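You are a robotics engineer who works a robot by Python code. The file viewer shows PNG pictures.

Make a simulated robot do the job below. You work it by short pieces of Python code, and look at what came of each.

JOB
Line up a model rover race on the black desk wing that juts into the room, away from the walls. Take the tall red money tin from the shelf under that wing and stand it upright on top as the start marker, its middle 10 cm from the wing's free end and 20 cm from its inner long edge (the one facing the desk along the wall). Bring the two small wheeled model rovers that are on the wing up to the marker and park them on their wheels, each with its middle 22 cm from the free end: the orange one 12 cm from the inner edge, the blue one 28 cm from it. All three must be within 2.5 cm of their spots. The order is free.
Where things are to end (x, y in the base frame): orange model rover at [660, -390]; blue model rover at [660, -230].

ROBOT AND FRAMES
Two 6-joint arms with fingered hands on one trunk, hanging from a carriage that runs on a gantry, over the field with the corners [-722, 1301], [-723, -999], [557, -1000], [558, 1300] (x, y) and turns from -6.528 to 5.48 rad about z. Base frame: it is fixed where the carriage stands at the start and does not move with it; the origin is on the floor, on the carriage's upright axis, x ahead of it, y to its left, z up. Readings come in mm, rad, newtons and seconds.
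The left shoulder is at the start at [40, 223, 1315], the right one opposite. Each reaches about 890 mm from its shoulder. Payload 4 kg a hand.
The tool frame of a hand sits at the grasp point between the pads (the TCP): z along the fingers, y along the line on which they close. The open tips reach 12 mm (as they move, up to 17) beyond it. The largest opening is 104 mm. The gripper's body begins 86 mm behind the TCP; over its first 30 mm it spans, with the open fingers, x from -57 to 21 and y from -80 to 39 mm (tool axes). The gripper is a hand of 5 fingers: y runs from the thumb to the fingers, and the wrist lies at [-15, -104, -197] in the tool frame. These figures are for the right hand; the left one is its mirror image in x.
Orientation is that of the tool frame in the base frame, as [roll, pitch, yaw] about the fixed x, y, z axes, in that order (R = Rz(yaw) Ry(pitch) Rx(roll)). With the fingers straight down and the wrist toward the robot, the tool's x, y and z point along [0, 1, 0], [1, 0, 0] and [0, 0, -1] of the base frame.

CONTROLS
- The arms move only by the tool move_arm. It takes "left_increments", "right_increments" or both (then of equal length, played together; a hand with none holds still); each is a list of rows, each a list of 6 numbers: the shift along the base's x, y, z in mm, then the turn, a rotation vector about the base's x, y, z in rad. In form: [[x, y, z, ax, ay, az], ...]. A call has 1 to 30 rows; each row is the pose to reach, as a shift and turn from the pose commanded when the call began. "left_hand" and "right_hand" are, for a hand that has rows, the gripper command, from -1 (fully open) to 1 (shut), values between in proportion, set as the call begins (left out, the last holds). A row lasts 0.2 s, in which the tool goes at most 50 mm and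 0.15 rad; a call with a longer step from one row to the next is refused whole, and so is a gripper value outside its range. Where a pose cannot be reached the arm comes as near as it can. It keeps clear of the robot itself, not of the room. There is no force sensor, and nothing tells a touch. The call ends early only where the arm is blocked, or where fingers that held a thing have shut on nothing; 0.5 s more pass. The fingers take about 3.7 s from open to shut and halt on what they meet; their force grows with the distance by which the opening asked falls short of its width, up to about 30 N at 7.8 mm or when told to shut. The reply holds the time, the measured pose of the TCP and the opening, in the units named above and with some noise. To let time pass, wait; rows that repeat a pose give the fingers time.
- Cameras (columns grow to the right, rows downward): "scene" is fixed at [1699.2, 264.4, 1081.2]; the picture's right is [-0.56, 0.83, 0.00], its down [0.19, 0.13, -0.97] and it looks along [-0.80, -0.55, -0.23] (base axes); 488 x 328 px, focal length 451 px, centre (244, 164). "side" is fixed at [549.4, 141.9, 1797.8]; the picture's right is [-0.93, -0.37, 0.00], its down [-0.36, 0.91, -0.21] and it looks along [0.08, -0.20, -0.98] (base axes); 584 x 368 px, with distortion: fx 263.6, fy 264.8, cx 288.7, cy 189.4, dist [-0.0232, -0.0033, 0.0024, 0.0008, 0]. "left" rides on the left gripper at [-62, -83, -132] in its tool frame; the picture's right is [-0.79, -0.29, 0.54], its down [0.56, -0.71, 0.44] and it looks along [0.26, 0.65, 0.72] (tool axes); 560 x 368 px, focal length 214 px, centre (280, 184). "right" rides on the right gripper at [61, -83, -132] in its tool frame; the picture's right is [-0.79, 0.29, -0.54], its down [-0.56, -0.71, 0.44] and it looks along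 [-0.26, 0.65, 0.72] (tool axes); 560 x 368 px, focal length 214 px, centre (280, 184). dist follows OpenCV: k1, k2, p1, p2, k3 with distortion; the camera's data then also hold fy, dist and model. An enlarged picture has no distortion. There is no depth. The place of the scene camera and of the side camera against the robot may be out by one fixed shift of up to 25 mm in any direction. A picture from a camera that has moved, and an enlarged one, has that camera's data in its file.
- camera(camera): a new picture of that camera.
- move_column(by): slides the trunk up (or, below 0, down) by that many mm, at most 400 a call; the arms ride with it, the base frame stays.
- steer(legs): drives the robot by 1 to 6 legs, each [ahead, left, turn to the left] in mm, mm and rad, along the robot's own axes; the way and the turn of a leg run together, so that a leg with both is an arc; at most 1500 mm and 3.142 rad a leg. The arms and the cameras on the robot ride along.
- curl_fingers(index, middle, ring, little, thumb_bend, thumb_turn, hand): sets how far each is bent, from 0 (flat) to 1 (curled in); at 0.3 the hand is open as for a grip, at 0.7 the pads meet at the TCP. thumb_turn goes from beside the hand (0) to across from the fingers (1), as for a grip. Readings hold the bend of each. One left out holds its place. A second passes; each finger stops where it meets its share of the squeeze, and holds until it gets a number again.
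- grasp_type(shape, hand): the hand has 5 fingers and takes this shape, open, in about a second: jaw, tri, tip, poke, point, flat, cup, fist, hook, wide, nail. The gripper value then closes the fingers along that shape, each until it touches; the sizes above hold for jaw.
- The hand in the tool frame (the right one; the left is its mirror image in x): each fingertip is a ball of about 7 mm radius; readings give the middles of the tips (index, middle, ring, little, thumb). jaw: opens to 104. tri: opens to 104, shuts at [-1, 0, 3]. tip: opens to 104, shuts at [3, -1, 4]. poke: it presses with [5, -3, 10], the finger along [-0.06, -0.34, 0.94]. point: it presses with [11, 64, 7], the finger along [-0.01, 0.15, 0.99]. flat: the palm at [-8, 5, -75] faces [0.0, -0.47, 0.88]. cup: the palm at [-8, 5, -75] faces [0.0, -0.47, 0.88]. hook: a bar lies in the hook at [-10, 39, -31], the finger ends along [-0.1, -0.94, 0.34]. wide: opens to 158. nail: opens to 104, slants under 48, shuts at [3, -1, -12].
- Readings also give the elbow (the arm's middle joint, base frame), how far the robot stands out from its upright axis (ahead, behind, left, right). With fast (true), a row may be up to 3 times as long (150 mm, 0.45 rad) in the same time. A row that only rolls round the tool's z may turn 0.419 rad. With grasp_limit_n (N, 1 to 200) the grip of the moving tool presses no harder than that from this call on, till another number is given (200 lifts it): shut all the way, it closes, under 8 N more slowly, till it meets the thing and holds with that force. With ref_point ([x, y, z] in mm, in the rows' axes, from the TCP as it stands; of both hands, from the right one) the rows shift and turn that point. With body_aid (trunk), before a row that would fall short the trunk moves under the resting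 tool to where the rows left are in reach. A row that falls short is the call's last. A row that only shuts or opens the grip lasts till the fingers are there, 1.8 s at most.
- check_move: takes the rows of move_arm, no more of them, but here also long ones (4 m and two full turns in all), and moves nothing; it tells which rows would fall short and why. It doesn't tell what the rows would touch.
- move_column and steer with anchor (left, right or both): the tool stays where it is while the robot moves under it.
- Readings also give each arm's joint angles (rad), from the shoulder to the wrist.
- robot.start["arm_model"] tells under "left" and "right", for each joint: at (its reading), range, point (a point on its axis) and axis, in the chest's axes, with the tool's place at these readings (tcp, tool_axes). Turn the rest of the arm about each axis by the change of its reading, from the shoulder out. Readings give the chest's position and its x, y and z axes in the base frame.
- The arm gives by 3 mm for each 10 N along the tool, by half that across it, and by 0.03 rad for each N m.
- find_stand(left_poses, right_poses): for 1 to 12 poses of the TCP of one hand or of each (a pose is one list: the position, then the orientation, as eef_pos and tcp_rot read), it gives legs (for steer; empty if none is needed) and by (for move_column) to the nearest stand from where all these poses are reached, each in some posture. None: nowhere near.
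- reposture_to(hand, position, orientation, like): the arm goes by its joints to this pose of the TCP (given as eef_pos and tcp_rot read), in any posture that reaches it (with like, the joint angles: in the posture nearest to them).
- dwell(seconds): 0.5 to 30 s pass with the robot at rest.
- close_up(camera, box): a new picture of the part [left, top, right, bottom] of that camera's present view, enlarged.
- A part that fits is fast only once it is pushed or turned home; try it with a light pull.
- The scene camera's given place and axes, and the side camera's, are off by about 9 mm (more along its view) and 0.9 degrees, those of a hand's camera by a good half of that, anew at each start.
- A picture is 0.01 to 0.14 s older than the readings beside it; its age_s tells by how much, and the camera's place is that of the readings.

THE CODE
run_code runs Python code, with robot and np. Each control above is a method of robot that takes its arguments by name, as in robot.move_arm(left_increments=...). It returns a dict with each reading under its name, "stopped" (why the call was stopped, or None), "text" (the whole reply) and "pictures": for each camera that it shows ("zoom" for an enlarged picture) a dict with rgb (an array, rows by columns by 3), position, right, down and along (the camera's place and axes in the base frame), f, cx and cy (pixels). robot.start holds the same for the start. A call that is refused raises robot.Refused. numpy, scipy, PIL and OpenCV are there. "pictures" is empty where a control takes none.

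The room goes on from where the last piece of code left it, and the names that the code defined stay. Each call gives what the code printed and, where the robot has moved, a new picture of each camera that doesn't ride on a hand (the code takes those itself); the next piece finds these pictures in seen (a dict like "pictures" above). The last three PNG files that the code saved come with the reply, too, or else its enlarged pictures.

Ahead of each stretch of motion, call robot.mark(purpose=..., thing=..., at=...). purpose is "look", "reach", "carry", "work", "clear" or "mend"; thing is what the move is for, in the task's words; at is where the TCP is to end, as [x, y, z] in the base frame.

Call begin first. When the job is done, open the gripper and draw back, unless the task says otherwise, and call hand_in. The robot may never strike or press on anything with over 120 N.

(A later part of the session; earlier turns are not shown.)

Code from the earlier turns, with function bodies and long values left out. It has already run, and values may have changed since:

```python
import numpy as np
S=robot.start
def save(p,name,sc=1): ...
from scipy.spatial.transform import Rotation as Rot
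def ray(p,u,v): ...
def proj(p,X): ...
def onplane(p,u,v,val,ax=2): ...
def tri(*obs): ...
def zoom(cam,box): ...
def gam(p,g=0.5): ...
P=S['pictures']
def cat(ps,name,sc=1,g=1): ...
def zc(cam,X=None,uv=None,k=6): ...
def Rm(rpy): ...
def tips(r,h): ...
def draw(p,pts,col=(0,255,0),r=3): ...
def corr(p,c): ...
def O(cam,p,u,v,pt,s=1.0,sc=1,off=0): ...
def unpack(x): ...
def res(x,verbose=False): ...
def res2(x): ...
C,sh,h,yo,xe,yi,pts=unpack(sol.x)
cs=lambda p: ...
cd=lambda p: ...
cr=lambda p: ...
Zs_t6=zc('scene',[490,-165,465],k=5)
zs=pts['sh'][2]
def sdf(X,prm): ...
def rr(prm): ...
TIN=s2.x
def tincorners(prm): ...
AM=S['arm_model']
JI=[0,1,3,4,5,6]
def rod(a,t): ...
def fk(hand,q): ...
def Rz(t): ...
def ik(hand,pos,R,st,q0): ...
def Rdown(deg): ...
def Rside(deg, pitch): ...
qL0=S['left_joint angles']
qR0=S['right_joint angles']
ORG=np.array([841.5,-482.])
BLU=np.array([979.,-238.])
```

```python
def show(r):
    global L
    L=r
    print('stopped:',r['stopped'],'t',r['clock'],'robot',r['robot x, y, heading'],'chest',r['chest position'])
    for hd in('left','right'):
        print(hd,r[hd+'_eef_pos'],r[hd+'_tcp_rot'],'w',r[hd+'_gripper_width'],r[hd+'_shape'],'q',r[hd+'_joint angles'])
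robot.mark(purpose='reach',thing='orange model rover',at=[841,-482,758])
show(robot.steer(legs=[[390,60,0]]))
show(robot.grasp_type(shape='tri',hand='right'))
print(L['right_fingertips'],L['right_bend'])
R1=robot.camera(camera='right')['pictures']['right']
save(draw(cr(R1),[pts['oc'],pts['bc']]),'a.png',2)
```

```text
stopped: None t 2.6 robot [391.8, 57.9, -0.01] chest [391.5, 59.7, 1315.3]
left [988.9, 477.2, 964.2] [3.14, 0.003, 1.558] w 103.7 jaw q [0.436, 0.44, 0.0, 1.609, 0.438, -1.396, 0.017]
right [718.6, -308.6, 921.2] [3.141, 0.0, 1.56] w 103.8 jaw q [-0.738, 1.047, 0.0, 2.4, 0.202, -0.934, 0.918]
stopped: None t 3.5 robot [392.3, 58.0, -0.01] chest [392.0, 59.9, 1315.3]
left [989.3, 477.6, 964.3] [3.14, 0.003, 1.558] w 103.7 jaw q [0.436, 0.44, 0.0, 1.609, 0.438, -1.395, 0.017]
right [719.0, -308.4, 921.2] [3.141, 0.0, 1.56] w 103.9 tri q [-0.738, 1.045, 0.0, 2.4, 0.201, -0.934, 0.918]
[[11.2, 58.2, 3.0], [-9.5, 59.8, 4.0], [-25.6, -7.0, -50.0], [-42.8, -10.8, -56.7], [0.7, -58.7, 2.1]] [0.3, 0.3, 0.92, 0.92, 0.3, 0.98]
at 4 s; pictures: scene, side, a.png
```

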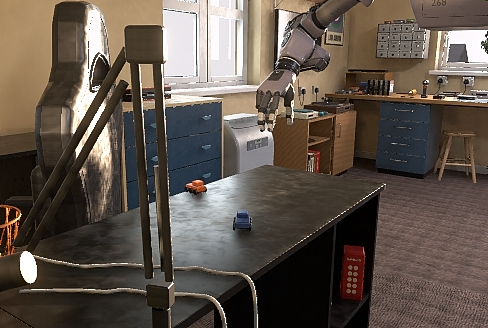

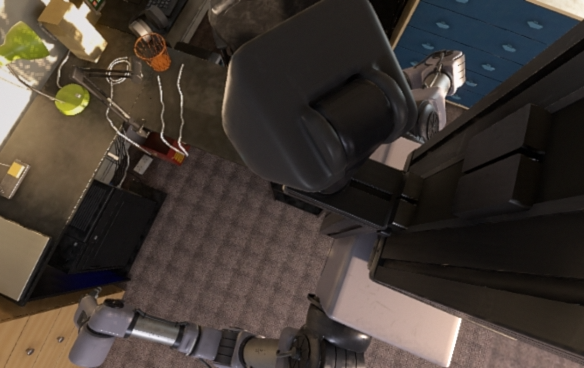

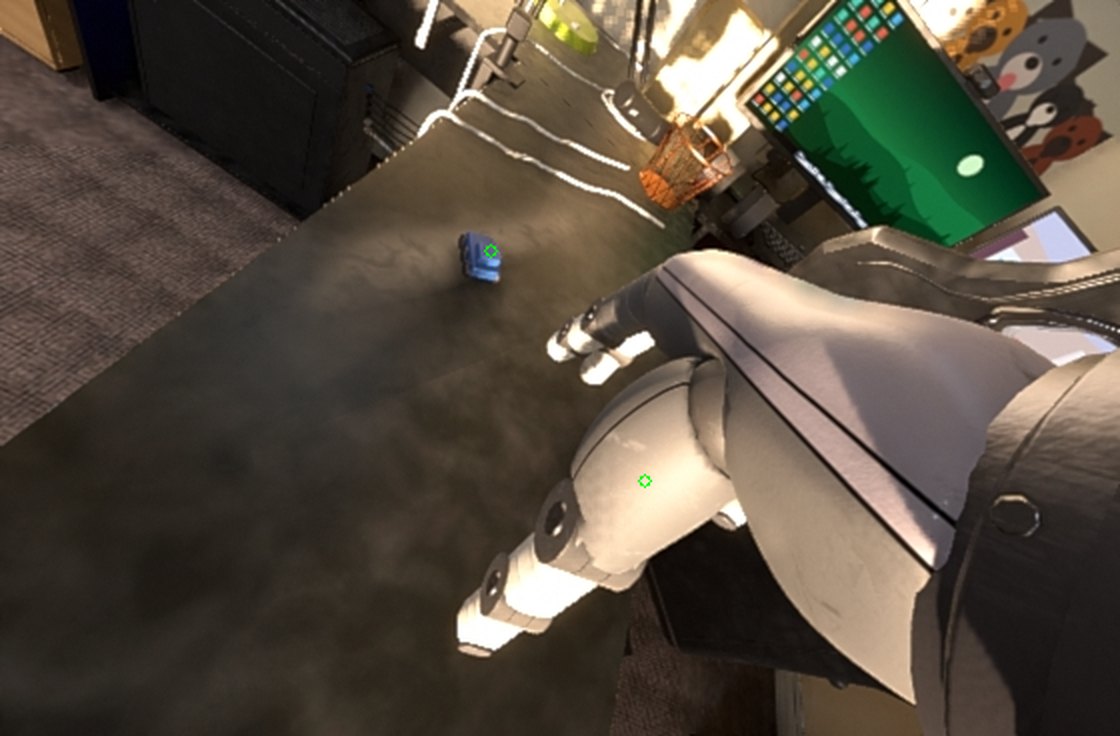

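```python
from scipy.spatial.transform import Slerp
from scipy.ndimage import gaussian_filter1d
def pose(hd,r=None):
    r=r or L; return np.array(r[hd+'_eef_pos']),Rm(r[hd+'_tcp_rot'])
def plan(hd,wps,step=42,astep=.13,blend=15,p0=None):
    p0,R0=p0 or pose(hd)
    ps=[p0]+[np.array(w[0],float) for w in wps];Rs=[R0]+[w[1] for w in wps]
    seg=[max(np.linalg.norm(ps[i+1]-ps[i]),Rot.from_matrix(Rs[i+1]@Rs[i].T).magnitude()*step/astep,1e-3) for i in range(len(wps))]
    s=np.r_[0,np.cumsum(seg)];N=max(int(s[-1]),20);ss=np.linspace(0,s[-1],N)
    X=np.c_[np.array([np.interp(ss,s,np.array(ps)[:,k]) for k in range(3)]).T-p0,(Slerp(s,Rot.from_matrix(Rs))(ss)*Rot.from_matrix(R0).inv()).as_rotvec()]
    if len(wps)>1 and blend:
        Xp=np.vstack([2*X[0]-X[:0:-1],X,2*X[-1]-X[-2::-1]]);X=gaussian_filter1d(Xp,blend,axis=0)[N-1:2*N-1]
    n=1
    while True:
        w=np.minimum(1,np.minimum((np.arange(n)+1)/2.2,(n-np.arange(n))/2.8))
        if w.sum()*step>=s[-1]: break
        n+=1
    t=np.cumsum(w)/w.sum()*s[-1]
    return np.array([np.interp(t,ss,X[:,k]) for k in range(6)]).T
def gv(w): return float(np.clip(1-2*w/104,-1,1))
def go(hd,wps,grip=None,lim=None,**k):
    rows=plan(hd,wps,**k).round(4).tolist();a={hd+'_increments':rows}
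    if grip is not None:a[hd+'_hand']=grip
    if lim is not None:a['grasp_limit_n']=lim
    r=robot.move_arm(**a);print(len(rows),'rows');show(r);return r
rows=plan('right',[([*ORG,815],Rdown(-7.5))])
print(robot.check_move(right_increments=rows.tolist())['text'][:400])
robot.mark(purpose='reach',thing='orange model rover',at=[841,-482,758])
go('right',[([*ORG,815],Rdown(-7.5))],grip=gv(64))
print(L['right_fingertips'])
Zr2=zc('right',[*ORG,770],k=2.5);Zs2=zc('scene',[*ORG,785],k=5)
def box(c,deg,l=52,w=31,z=21):
    a=np.radians(deg);e=np.array([np.cos(a),np.sin(a)]);f=np.array([-e[1],e[0]])
    return [[*(np.array(c)+i*l/2*e+j*w/2*f),h+z] for i in(1,-1) for j in(1,-1)]
T=tips(L,'right')
save(draw(cr(Zr2),list(T[[0,1,4]])+box(ORG,82.5)+[pts['oc']]),'a.png',2);save(draw(cs(Zs2),list(T[[0,1,4]])+box(ORG,82.5)),'b.png',2)
```

```text
every row is in reach
right fingertips at the last pose, as now bent (base frame): [[899.0, -479.0, 812.0], [898.0, -500.0, 811.0], [830.0, -507.0, 866.0], [824.0, -522.0, 871.0], [782.0, -474.0, 813.0]]
8 rows
stopped: None t 5.5 robot [392.3, 58.0, -0.01] chest [392.0, 59.9, 1315.3]
left [989.4, 477.6, 964.3] [3.139, 0.002, 1.558] w 103.7 jaw q [0.435, 0.44, 0.0, 1.609, 0.436, -1.395, 0.017]
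right [839.6, -482.1, 812.9] [-3.14, -0.004, 1.442] w 65.5 tri q [-0.099, 0.742, 0.0, 1.564, 0.653, -0.827, 0.152]
[[8.8, 39.0, 3.6], [-9.4, 39.3, 4.3], [-26.8, -8.0, -54.5], [-41.0, -9.6, -62.0], [0.0, -39.6, 3.2]]
at 6 s; pictures: scene, side, a.png, b.png
```

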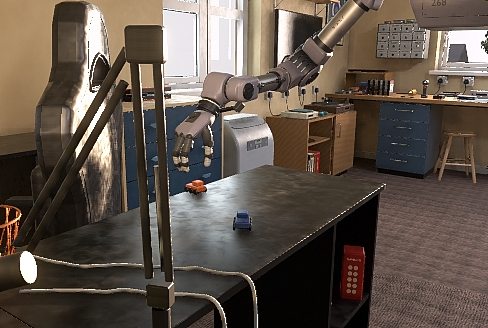

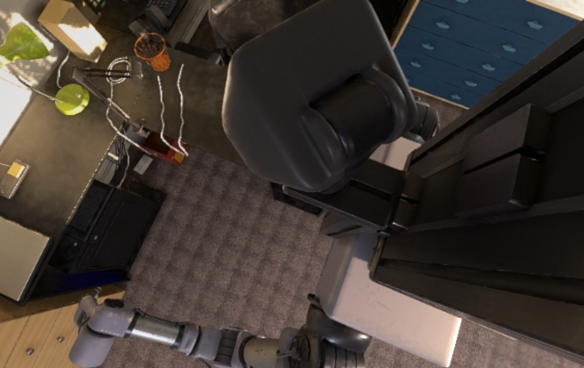

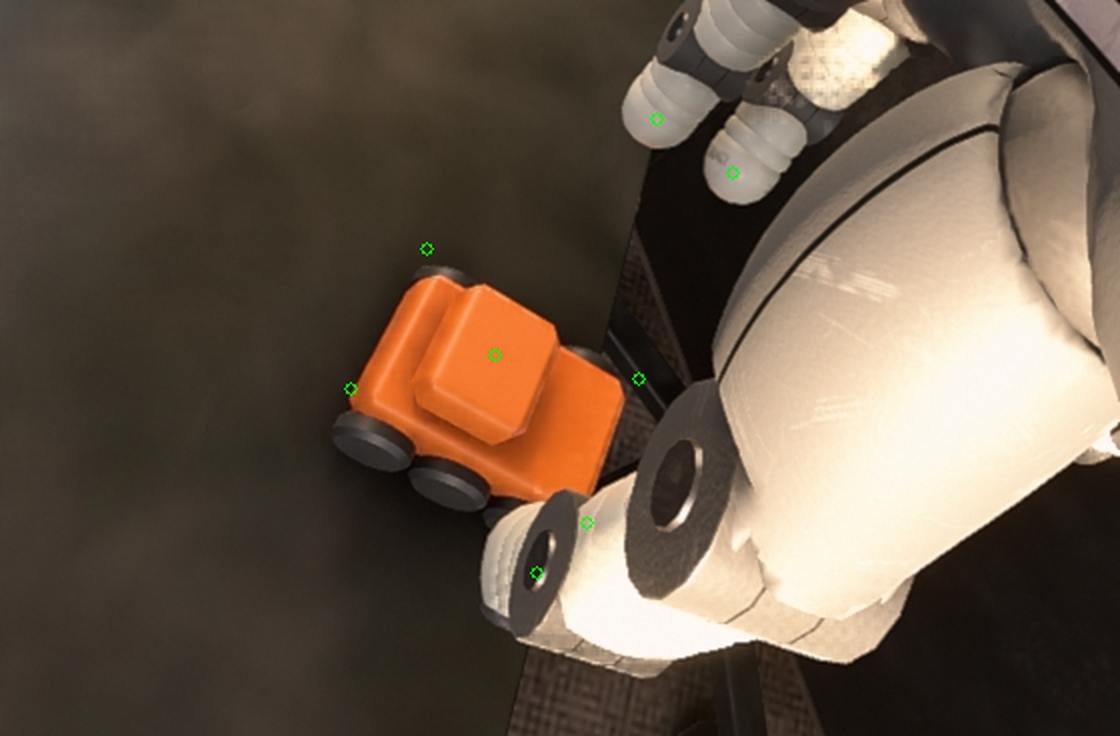

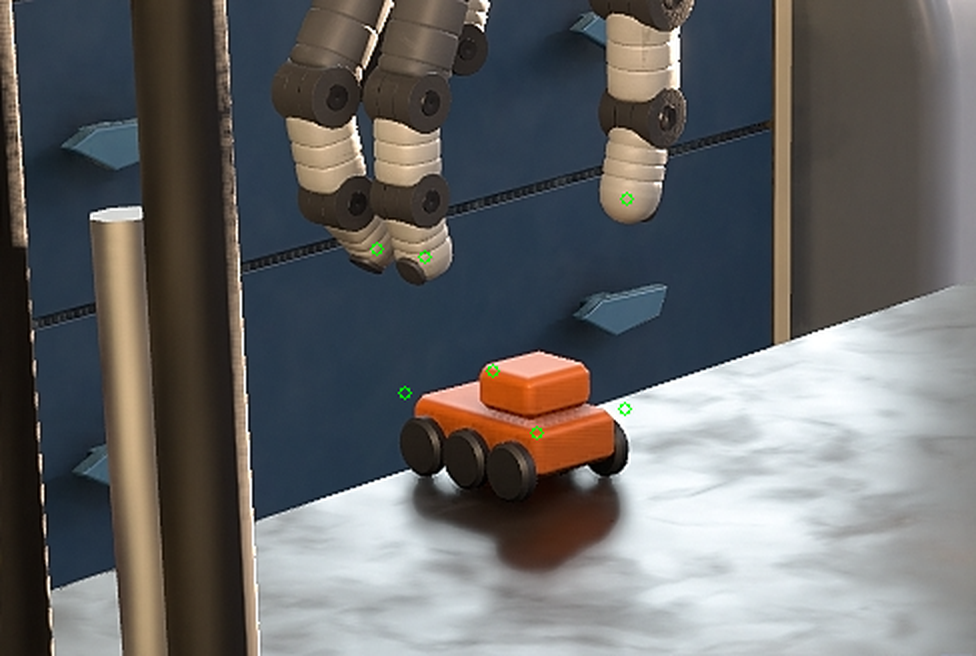

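```python
go('right',[([840.5,-481.5,756],Rdown(-7.5))])
def grip(hd,v,lim=None,n=1):
    a={hd+'_increments':[[0]*6]*n,hd+'_hand':v}
    if lim:a['grasp_limit_n']=lim
    r=robot.move_arm(**a);show(r);print(r[hd+'_fingertips']);return r
if L['stopped'] is None: grip('right',1,8)
Zr2=zc('right',[*ORG,760],k=2.5);Zs2=zc('scene',[*ORG,770],k=6)
save(Zr2,'a.png',2);save(Zs2,'b.png',2)
```

```text
3 rows
stopped: None t 6.7 robot [392.3, 58.0, -0.01] chest [391.9, 59.9, 1315.3]
left [989.3, 477.5, 964.3] [3.14, 0.003, 1.558] w 103.7 jaw q [0.436, 0.44, 0.0, 1.609, 0.436, -1.395, 0.017]
right [842.3, -479.7, 756.0] [3.14, 0.0, 1.44] w 65.5 tri q [-0.024, 0.62, 0.0, 1.37, 0.632, -0.738, 0.0]
stopped: None t 8.8 robot [392.3, 58.0, -0.01] chest [392.9, 60.6, 1314.8]
left [990.1, 477.8, 964.6] [3.139, 0.003, 1.558] w 103.7 jaw q [0.436, 0.44, 0.0, 1.609, 0.436, -1.395, 0.017]
right [843.1, -481.1, 757.4] [3.137, 0.001, 1.441] w 29.3 tri q [-0.024, 0.621, 0.0, 1.374, 0.63, -0.738, 0.003]
[[7.4, 18.5, 4.1], [-10.0, 18.4, 3.2], [-26.2, -7.5, -59.1], [-41.9, -9.8, -66.2], [0.0, -23.1, 2.7]]
at 9 s; pictures: scene, side, a.png, b.png
```

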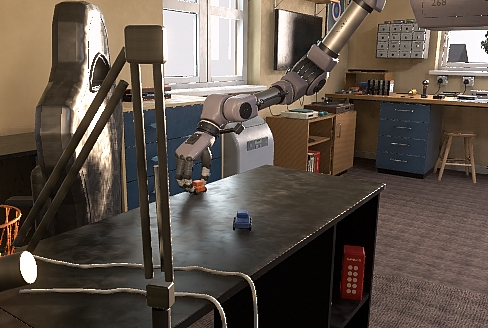

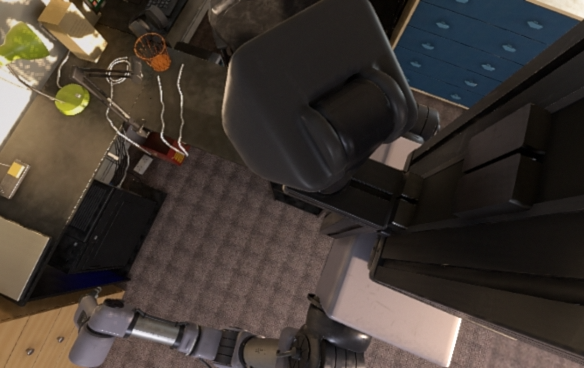

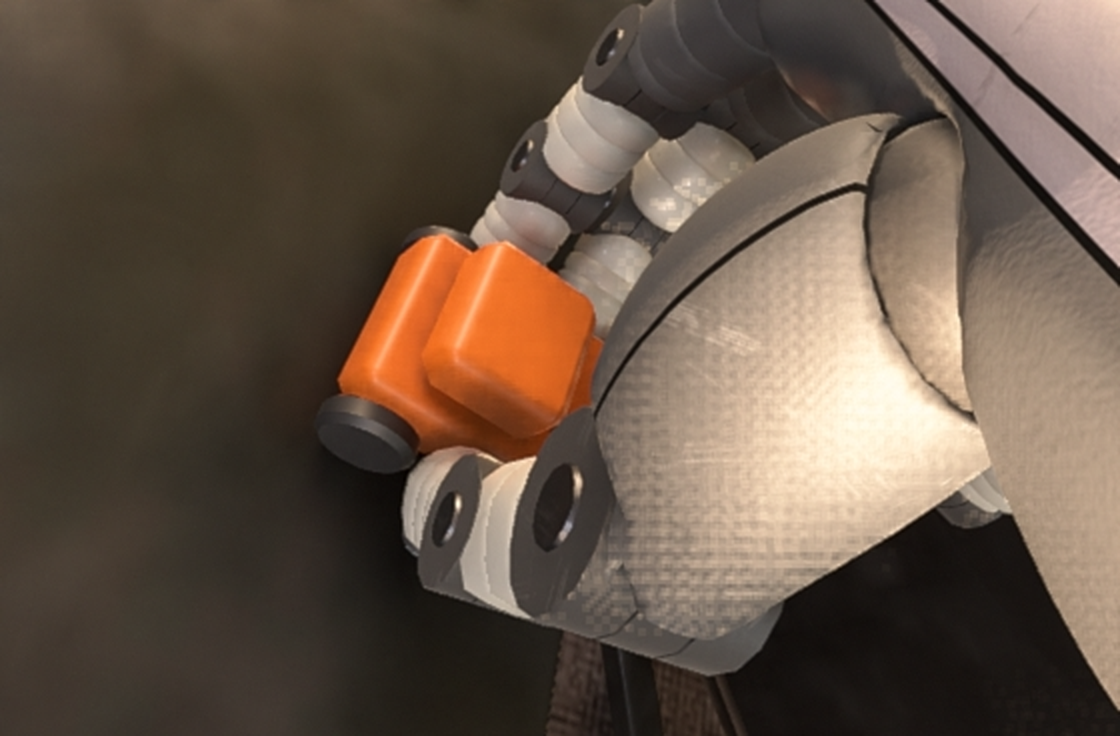

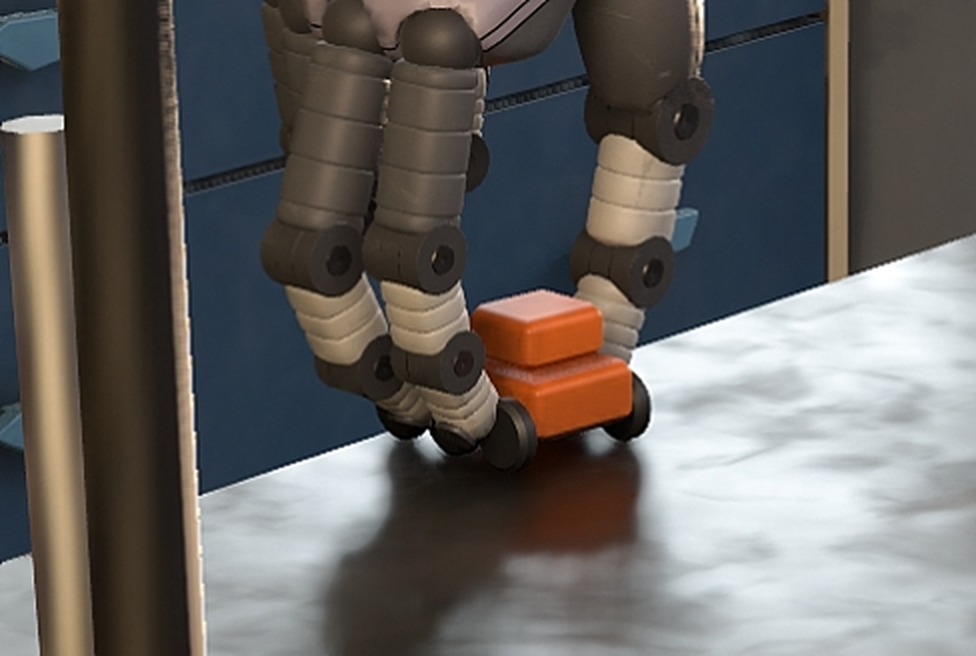

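```python
robot.mark(purpose='carry',thing='orange model rover',at=[661,-388,757])
p,_=pose('right')
wps=[([p[0]-2,p[1]+3,798],Rdown(-5)),([662,-388,798],Rdown(88)),([661,-388,757.5],Rdown(90))]
print(robot.check_move(right_increments=plan('right',wps,step=36).tolist())['text'][:200])
go('right',wps,step=36)
Zr2=zc('right',[660,-390,760],k=2.5);Zs2=zc('scene',[660,-390,770],k=6)
save(draw(cr(Zr2),box([660,-390],0)),'a.png',2);save(draw(cs(Zs2),box([660,-390],0)),'b.png',2)
```

```text
every row is in reach
right fingertips at the last pose, as now bent (base frame): [[652.0, -369.0, 754.0], [669.0, -369.0, 755.0], [685.0, -395.0, 817.0], [701.0, -398.0, 823.0], [659.0, -411.0, 755.
17 rows
stopped: None t 12.6 robot [392.3, 58.0, -0.01] chest [392.8, 60.8, 1314.8]
left [989.9, 478.1, 964.6] [3.139, 0.002, 1.558] w 103.7 jaw q [0.436, 0.44, 0.0, 1.609, 0.436, -1.395, 0.017]
right [660.2, -387.5, 760.2] [-3.14, 0.007, 3.138] w 24.5 tri q [-0.298, 0.874, 0.0, 1.618, 1.527, -1.335, -1.716]
at 13 s; pictures: scene, side, a.png, b.png
```

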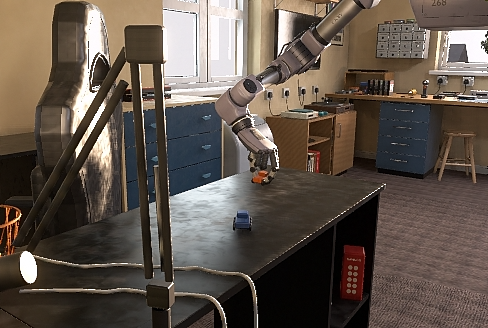

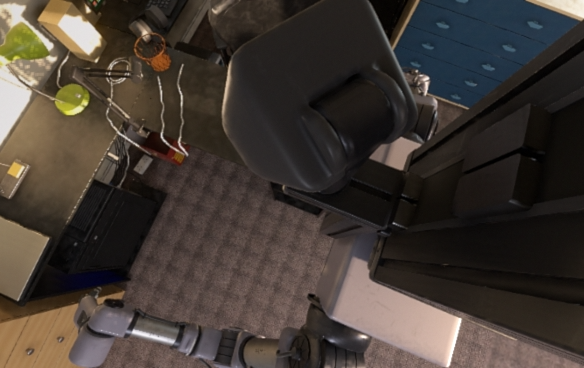

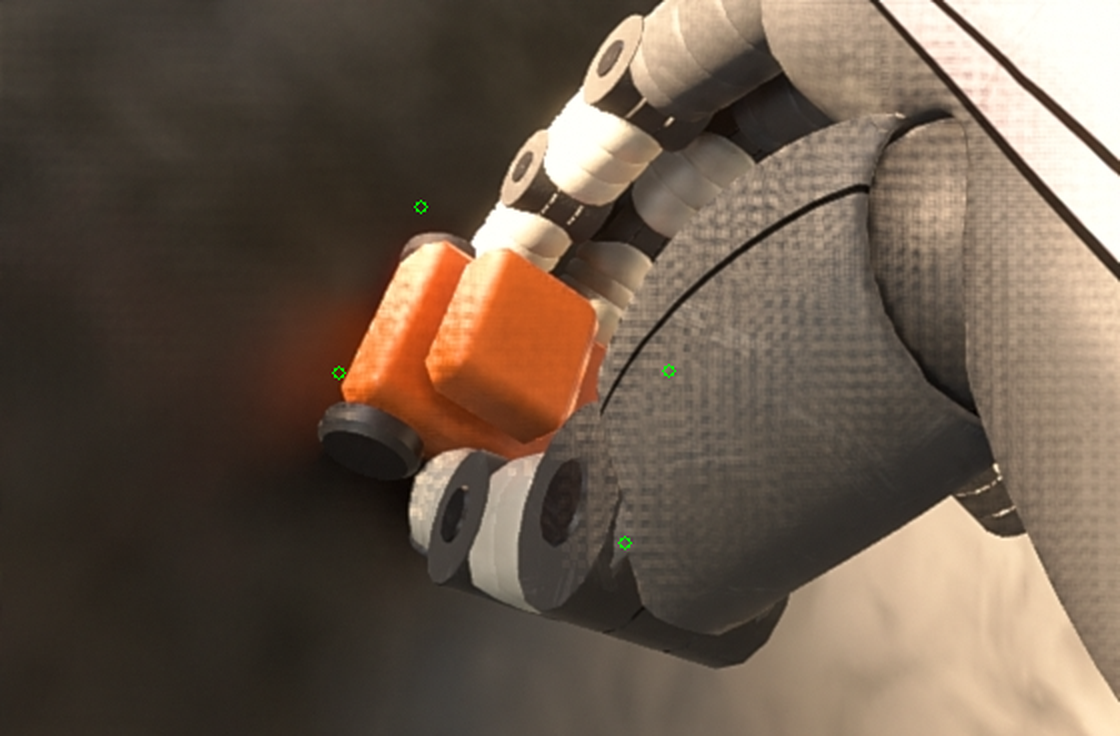

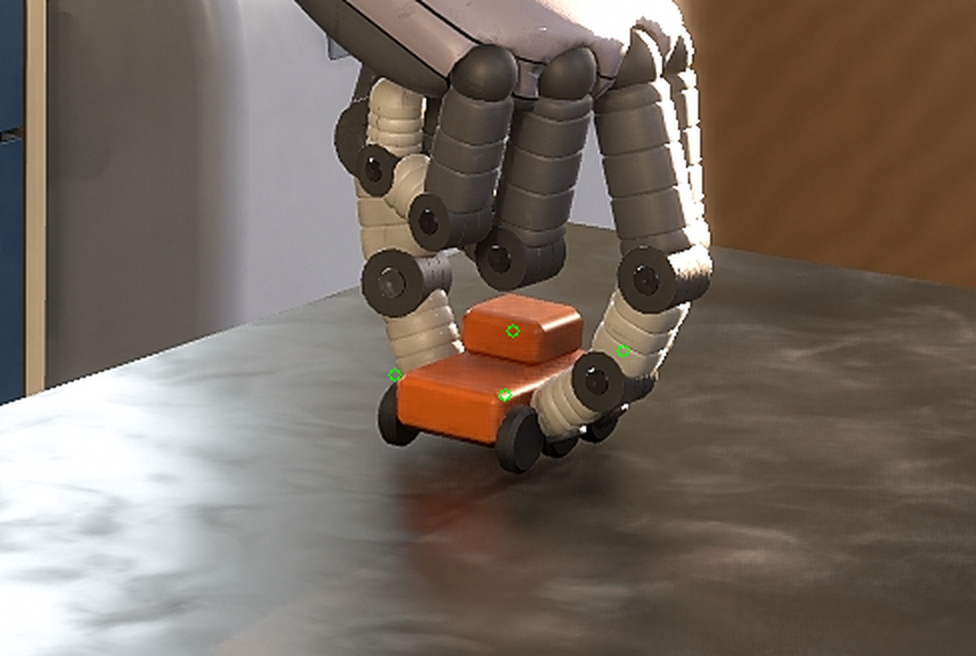

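```python
show(robot.move_arm(right_increments=[[1,0,-3,0,0,0]]))
robot.mark(purpose='clear',thing='orange model rover',at=[661,-388,815])
grip('right',gv(76))
if L['right_gripper_width']>60:
    robot.mark(purpose='reach',thing='blue model rover',at=[979,-238,758])
    p,_=pose('right')
    wps=[([p[0],p[1],820],Rdown(90)),([*BLU,815],Rdown(33.8))]
    go('right',wps)
    Zr2=zc('right',[*BLU,770],k=2.5);Zs2=zc('scene',[*BLU,785],k=4);Zs3=zc('scene',[660,-390,770],k=6)
    T=tips(L,'right')
    save(draw(cr(Zr2),list(T[[0,1,4]])+box(BLU,33.8,50,28)+[pts['bc']]),'a.png',2);save(draw(cs(Zs2),list(T[[0,1,4]])+box(BLU,33.8,50,28)),'b.png',2);save(draw(cs(Zs3),box([660,-390],0,50,28)),'c.png',2)
```

```text
stopped: None t 13.1 robot [392.2, 58.0, -0.01] chest [392.8, 60.6, 1314.9]
left [990.0, 477.8, 964.6] [3.139, 0.003, 1.558] w 103.7 jaw q [0.436, 0.44, 0.0, 1.609, 0.436, -1.395, 0.017]
right [660.3, -387.5, 756.9] [-3.14, 0.007, 3.138] w 24.2 tri q [-0.293, 0.867, 0.0, 1.613, 1.522, -1.339, -1.719]
stopped: None t 14.9 robot [392.3, 58.0, -0.01] chest [392.8, 60.8, 1314.8]
left [990.0, 478.0, 964.7] [3.14, 0.003, 1.558] w 103.7 jaw q [0.436, 0.44, 0.0, 1.609, 0.438, -1.395, 0.017]
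right [661.1, -387.5, 757.0] [-3.138, 0.007, 3.137] w 74.0 tri q [-0.291, 0.864, 0.0, 1.609, 1.517, -1.34, -1.719]
[[9.9, 45.9, 4.2], [-10.0, 44.0, 3.7], [-26.5, -7.3, -55.3], [-42.2, -9.0, -61.9], [-0.1, -46.8, 3.5]]
12 rows
stopped: None t 18.4 robot [392.3, 58.0, -0.01] chest [392.7, 60.8, 1314.8]
left [989.9, 478.0, 964.6] [3.14, 0.003, 1.558] w 103.7 jaw q [0.436, 0.44, 0.0, 1.609, 0.438, -1.395, 0.017]
right [976.1, -238.7, 811.8] [-3.141, -0.001, 2.163] w 74.1 tri q [0.407, 0.182, 0.0, 1.309, 0.571, -1.211, -0.696]
at 18 s; pictures: scene, side, a.png, b.png, c.png
```

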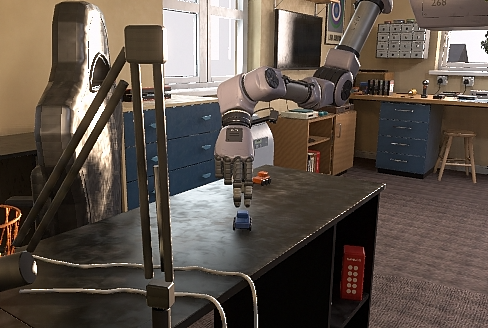

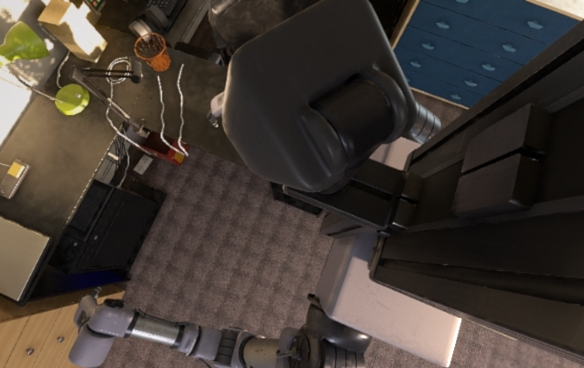

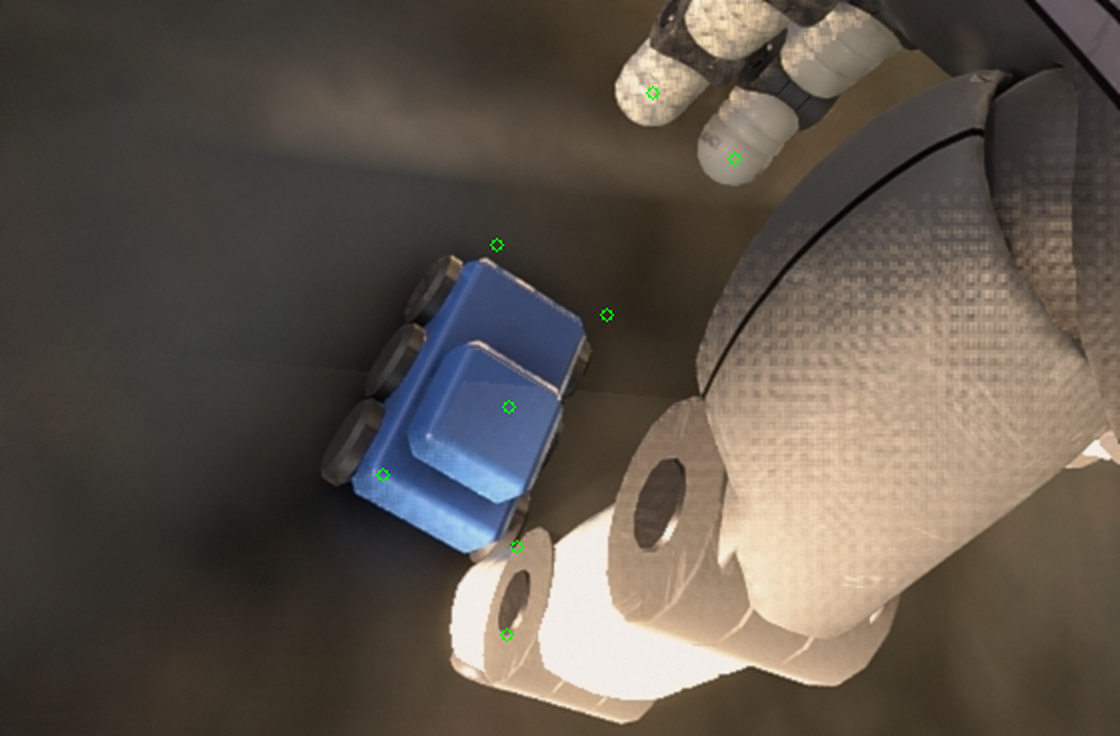

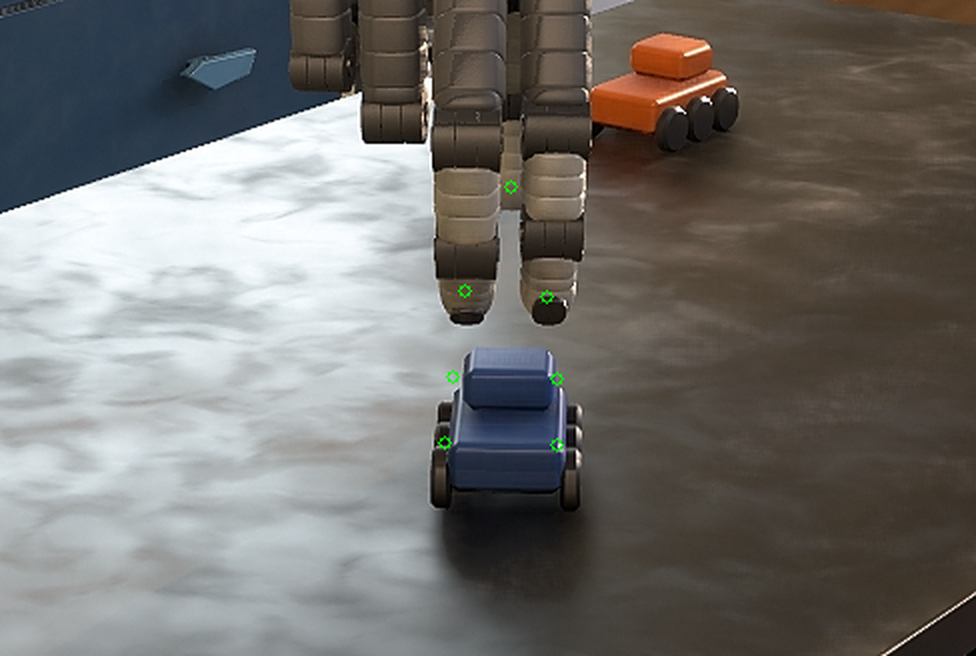

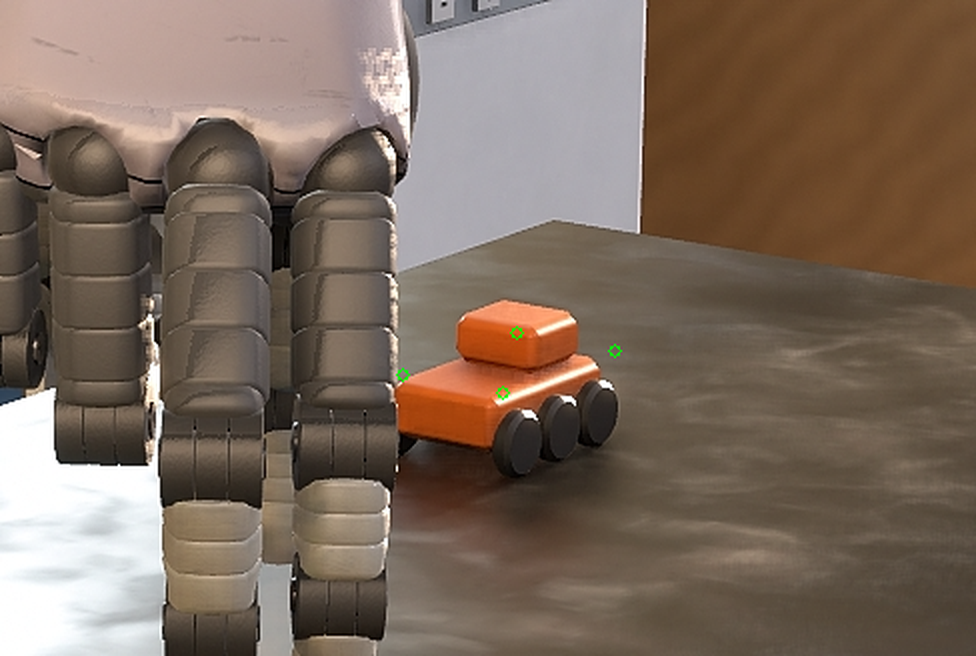

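```python
go('right',[([976.3,-238.6,757.5],Rdown(33.8))])
if L['stopped'] is None: grip('right',1,8)
Zr2=zc('right',[*BLU,760],k=2.5);Zs2=zc('scene',[*BLU,770],k=5)
save(Zr2,'a.png',2);save(Zs2,'b.png',2)
```

```text
3 rows
stopped: None t 19.4 robot [392.3, 58.0, -0.01] chest [392.8, 60.8, 1314.8]
left [989.9, 478.0, 964.6] [3.14, 0.002, 1.558] w 103.7 jaw q [0.436, 0.44, 0.0, 1.609, 0.436, -1.395, 0.017]
right [976.8, -239.0, 759.2] [3.141, -0.005, 2.165] w 74.1 tri q [0.435, 0.168, 0.0, 1.108, 0.6, -1.065, -0.801]
stopped: None t 21.5 robot [392.3, 58.0, -0.01] chest [392.7, 60.8, 1314.8]
left [989.9, 478.0, 964.6] [3.14, 0.003, 1.558] w 103.7 jaw q [0.436, 0.44, 0.0, 1.609, 0.438, -1.395, 0.017]
right [976.8, -239.1, 759.5] [3.141, 0.0, 2.162] w 45.3 tri q [0.433, 0.168, 0.0, 1.11, 0.599, -1.065, -0.799]
[[8.3, 29.4, 3.7], [-9.6, 29.3, 4.6], [-26.3, -7.1, -60.8], [-42.2, -8.7, -66.6], [-0.4, -32.2, 2.6]]
at 22 s; pictures: scene, side, a.png, b.png
```

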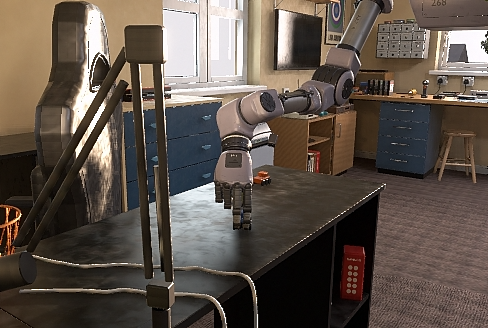

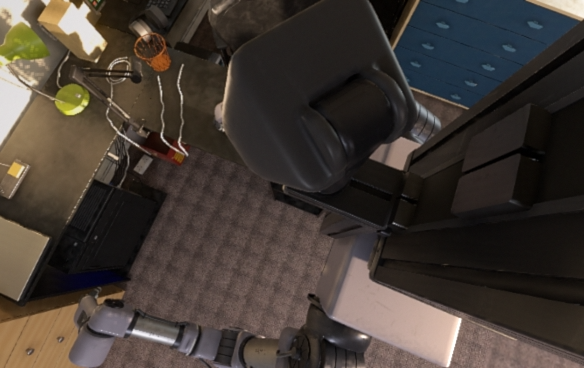

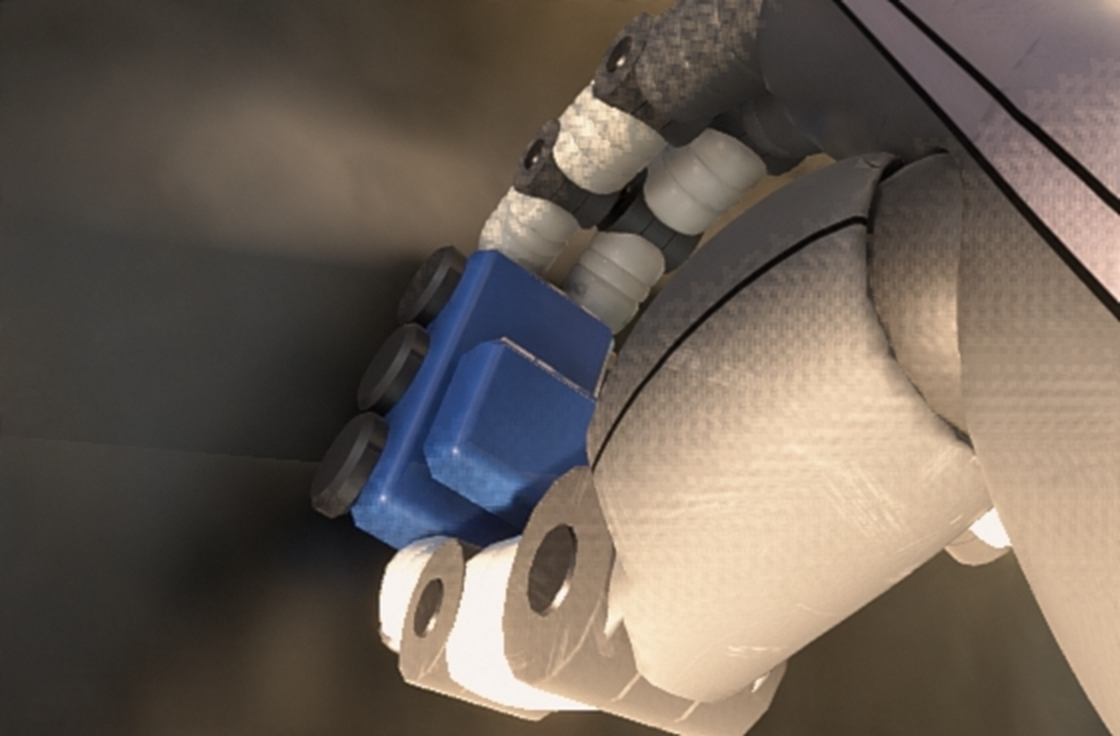

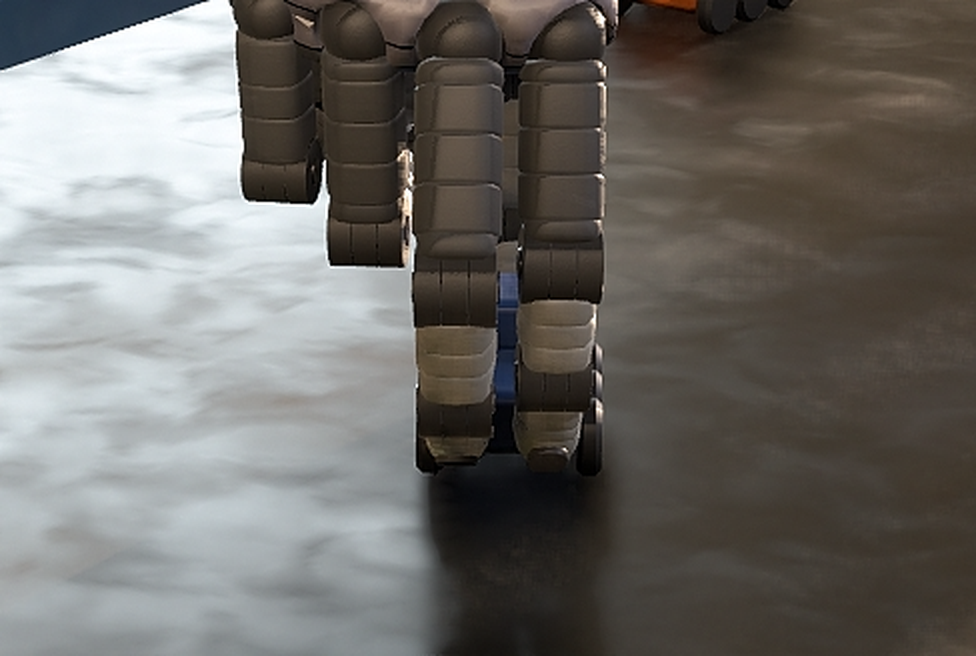

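```python
robot.mark(purpose='carry',thing='blue model rover',at=[663,-230,759])
p,_=pose('right')
wps=[([p[0]-3,p[1],800],Rdown(33)),([666,-230,800],Rdown(0.5)),([663,-230,758.5],Rdown(0))]
print(robot.check_move(right_increments=plan('right',wps,step=38).tolist())['text'][:100])
go('right',wps,step=38)
Zr2=zc('right',[660,-230,760],k=2.5);Zs2=zc('scene',[660,-230,770],k=6)
save(draw(cr(Zr2),box([660,-230],0,50,28)),'a.png',2);save(draw(cs(Zs2),box([660,-230],0,50,28)),'b.png',2)
```

```text
every row is in reach
right fingertips at the last pose, as now bent (base frame): [[694.0, -222.0, 
12 rows
stopped: None t 24.4 robot [392.3, 58.0, -0.01] chest [392.8, 60.7, 1314.9]
left [990.1, 477.8, 964.6] [3.139, 0.003, 1.558] w 103.7 jaw q [0.435, 0.44, 0.0, 1.609, 0.436, -1.395, 0.017]
right [664.8, -230.0, 757.3] [3.136, -0.001, 1.567] w 44.6 tri q [-0.623, 0.075, 0.0, 2.075, 0.037, -0.801, 0.04]
at 24 s; pictures: scene, side, a.png, b.png
```

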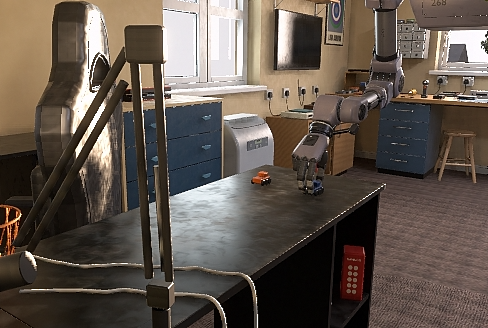

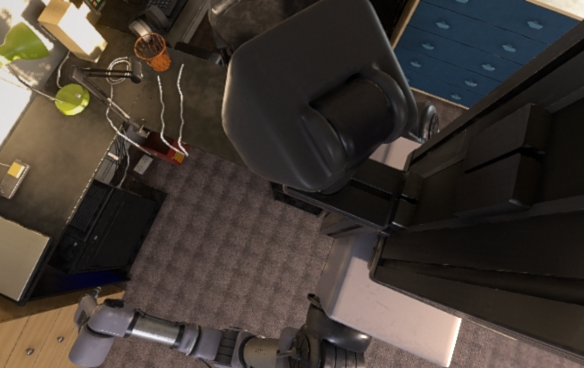

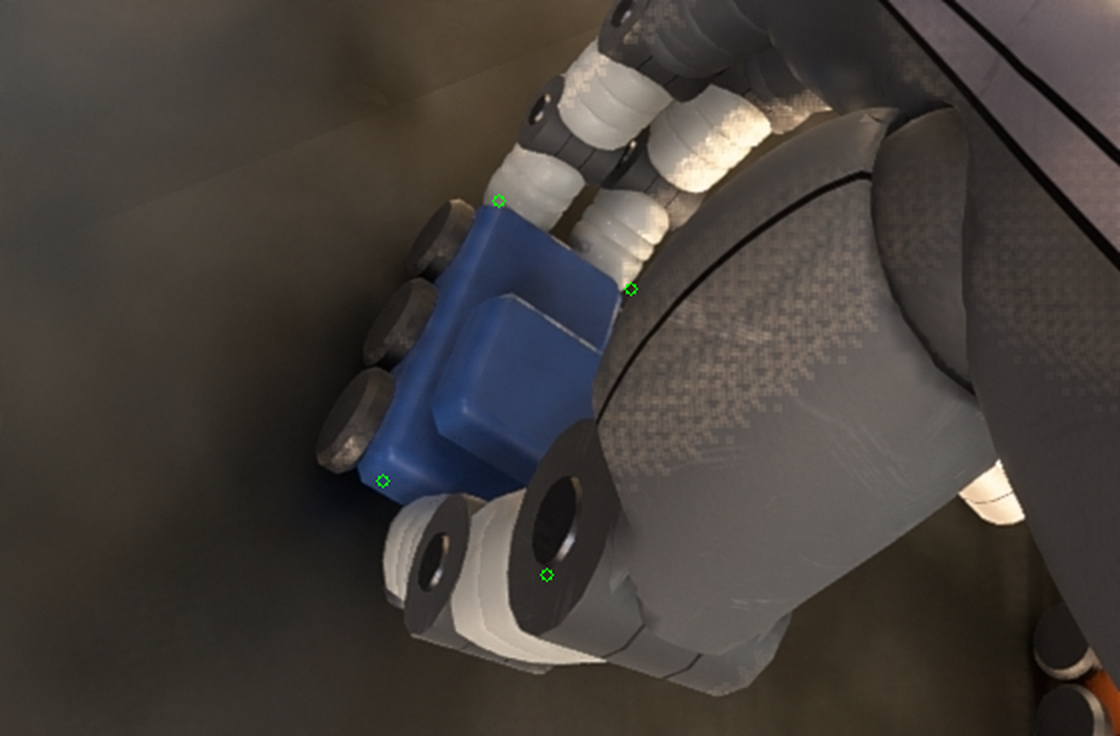

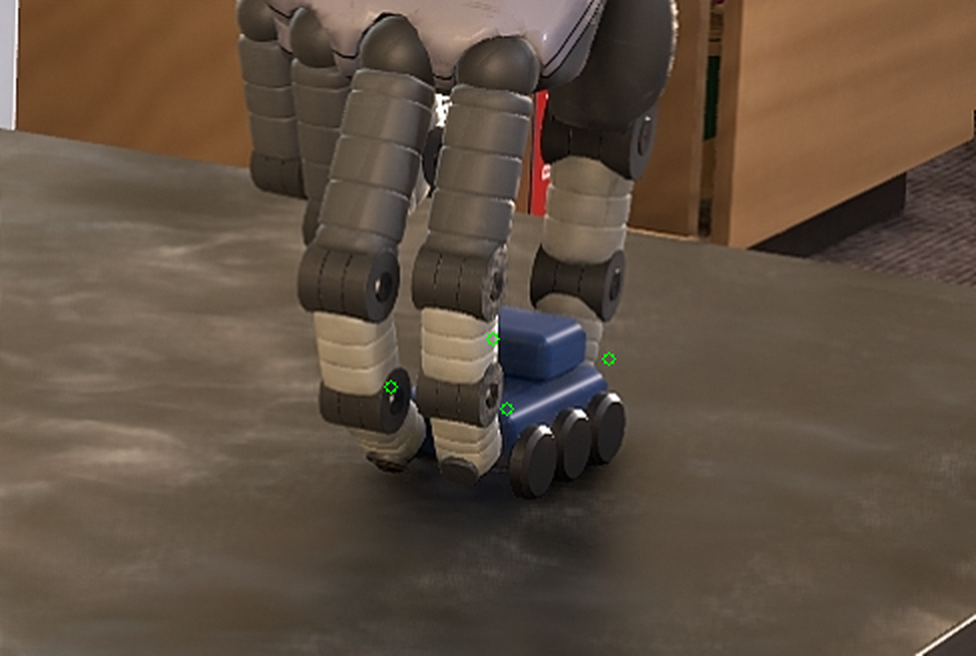

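```python
A_T=-66.7;PT=10
e1=np.array([np.cos(TIN[2]),np.sin(TIN[2]),0]);cT=np.array([502,-163.5,499.])
out=[]
for x in (330,370,410):
 for y in (300,350,400):
  for hd_ in (-70,-80,-90):
   for zl in (930,):
    q=qL0;mm=9;m6=9;ee=0;mel=9
    for pos,zz in [([580,-5,499],zl),(cT+70*e1,zl),(cT,zl),([535,-25,512],zl),([544,-310,880],zl+370),([544,-310,849],zl+370),([620,-277,870],zl+370)]:
        q,e,mg,ps=ik('left',pos,Rside(A_T,PT),(x,y,np.radians(hd_),zz),q);mm=min(mm,mg);m6=min(m6,-q[5]);ee=max(ee,e);mel=min(mel,q[3])
    if ee<.002: out.append((round(min(mm,m6),2),x,y,hd_,zl,round(mm,2),round(m6,2),round(mel,2)))
for o in sorted(out)[::-1][:12]:print([float(v) for v in o])
print(onplane(cs(Zs_t6),333/2.5,815/2.5,zs))
z=zc('scene',[560,-190,420],k=8);save(gam(z,.4),'a.png',2)
```

```text
[0.44, 330.0, 300.0, -80.0, 930.0, 0.44, 0.47, 1.09]
[0.42, 330.0, 350.0, -80.0, 930.0, 0.42, 0.53, 0.65]
[0.36, 410.0, 400.0, -90.0, 930.0, 0.36, 0.4, 0.69]
[0.34, 410.0, 350.0, -90.0, 930.0, 0.35, 0.34, 1.12]
[0.34, 370.0, 400.0, -90.0, 930.0, 0.47, 0.34, 0.59]
[0.32, 370.0, 300.0, -80.0, 930.0, 0.32, 0.5, 1.15]
[0.31, 370.0, 350.0, -80.0, 930.0, 0.31, 0.57, 0.77]
[0.3, 370.0, 350.0, -90.0, 930.0, 0.42, 0.3, 1.08]
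[0.29, 410.0, 300.0, -90.0, 930.0, 0.33, 0.29, 1.37]
[0.27, 330.0, 300.0, -70.0, 930.0, 0.27, 0.75, 0.78]
[0.2, 410.0, 350.0, -80.0, 930.0, 0.2, 0.63, 0.83]
[0.2, 410.0, 300.0, -80.0, 930.0, 0.2, 0.57, 1.18]
[ 578.08  -191.954  390.944]
at 24 s; pictures: a.png
```

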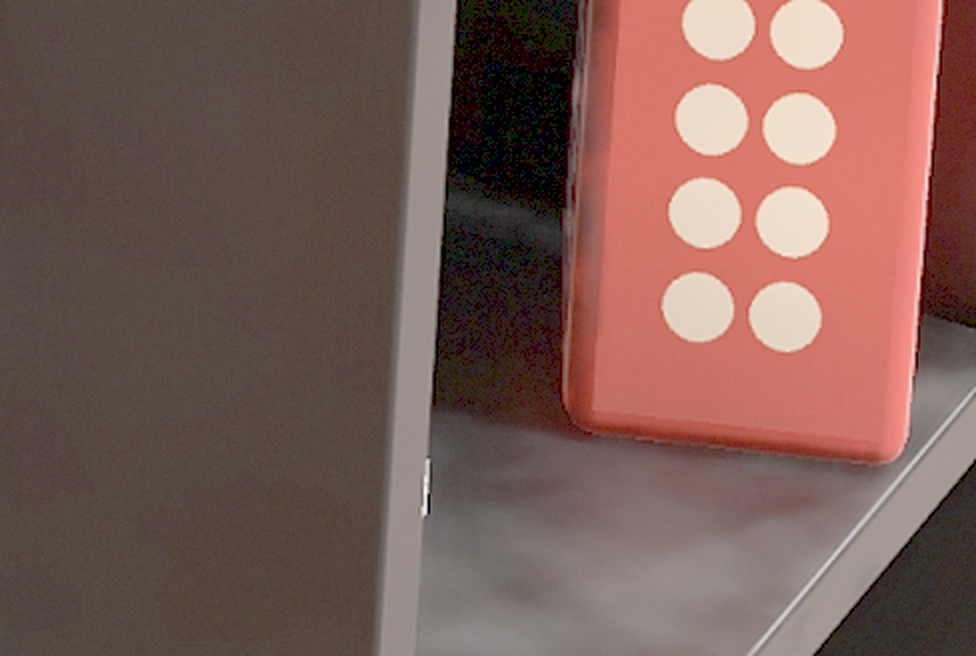

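```python
S2=np.array([335,305,np.radians(-80)])
cur=np.array(L['robot x, y, heading'])
dR=Rz(cur[2]-S2[2])
pL=np.array([cur[0],cur[1],0])+dR@(np.array([580,-2,499+385])-np.array([S2[0],S2[1],0]));RL=dR@Rside(A_T,PT)
rowsL=plan('left',[(pL,RL)],step=45,astep=.14)
p0,R0=pose('left');q=L['left_joint angles']
for r_ in rowsL:
    q,e,mg,ps=ik('left',p0+r_[:3],Rot.from_rotvec(r_[3:]).as_matrix()@R0,(392.8,60.7,cur[2],1315),q);print(q.round(2),round(e,3),ps[2].round(),ps[4].round())
print(pL,robot.check_move(left_increments=rowsL.tolist())['text'][:300])
```

```text
[ 0.39  0.46  0.    1.66  0.5  -1.38  0.08] 0.0 [ 581.  435. 1041.] [ 873.  495. 1156.]
[ 0.28  0.51  0.    1.76  0.62 -1.33  0.2 ] 0.0 [ 550.  452. 1036.] [ 848.  496. 1143.]
[ 0.16  0.58  0.    1.85  0.74 -1.24  0.32] 0.0 [ 514.  470. 1035.] [ 820.  496. 1126.]
[ 0.04  0.63  0.    1.93  0.84 -1.11  0.42] 0.0 [ 478.  486. 1039.] [ 792.  495. 1105.]
[-0.08  0.67  0.    1.99  0.93 -0.97  0.5 ] 0.0 [ 445.  498. 1044.] [ 764.  491. 1082.]
[-0.2   0.69  0.    2.03  1.01 -0.82  0.54] 0.0 [ 415.  503. 1050.] [ 736.  485. 1057.]
[-0.3   0.69  0.    2.06  1.1  -0.68  0.54] 0.0 [ 388.  503. 1053.] [ 708.  477. 1029.]
[-0.39  0.67  0.    2.08  1.23 -0.57  0.47] 0.001 [ 363.  497. 1053.] [ 679.  466. 1000.]
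[-0.46  0.64  0.    2.08  1.43 -0.48  0.33] 0.001 [ 342.  489. 1053.] [651. 451. 970.]
[-0.51  0.6   0.    2.05  1.73 -0.44  0.08] 0.0 [ 326.  479. 1053.] [623. 434. 938.]
[-0.53  0.57  0.    2.01  1.98 -0.45 -0.14] 0.001 [ 316.  471. 1051.] [604. 419. 915.]
[-0.54  0.55  0.    1.98  2.1  -0.47 -0.24] 0.0 [ 312.  465. 1048.] [594. 411. 904.]
[739.042 242.51  884.   ] every row is in reach
left fingertips at the last pose, as now bent (base frame): [[795.0, 250.0, 894.0], [796.0, 253.0, 873.0], [794.0, 260.0, 853.0], [785.0, 281.0, 833.0], [681.0, 227.0, 884.0]]
at 24 s; pictures: scene, side
```

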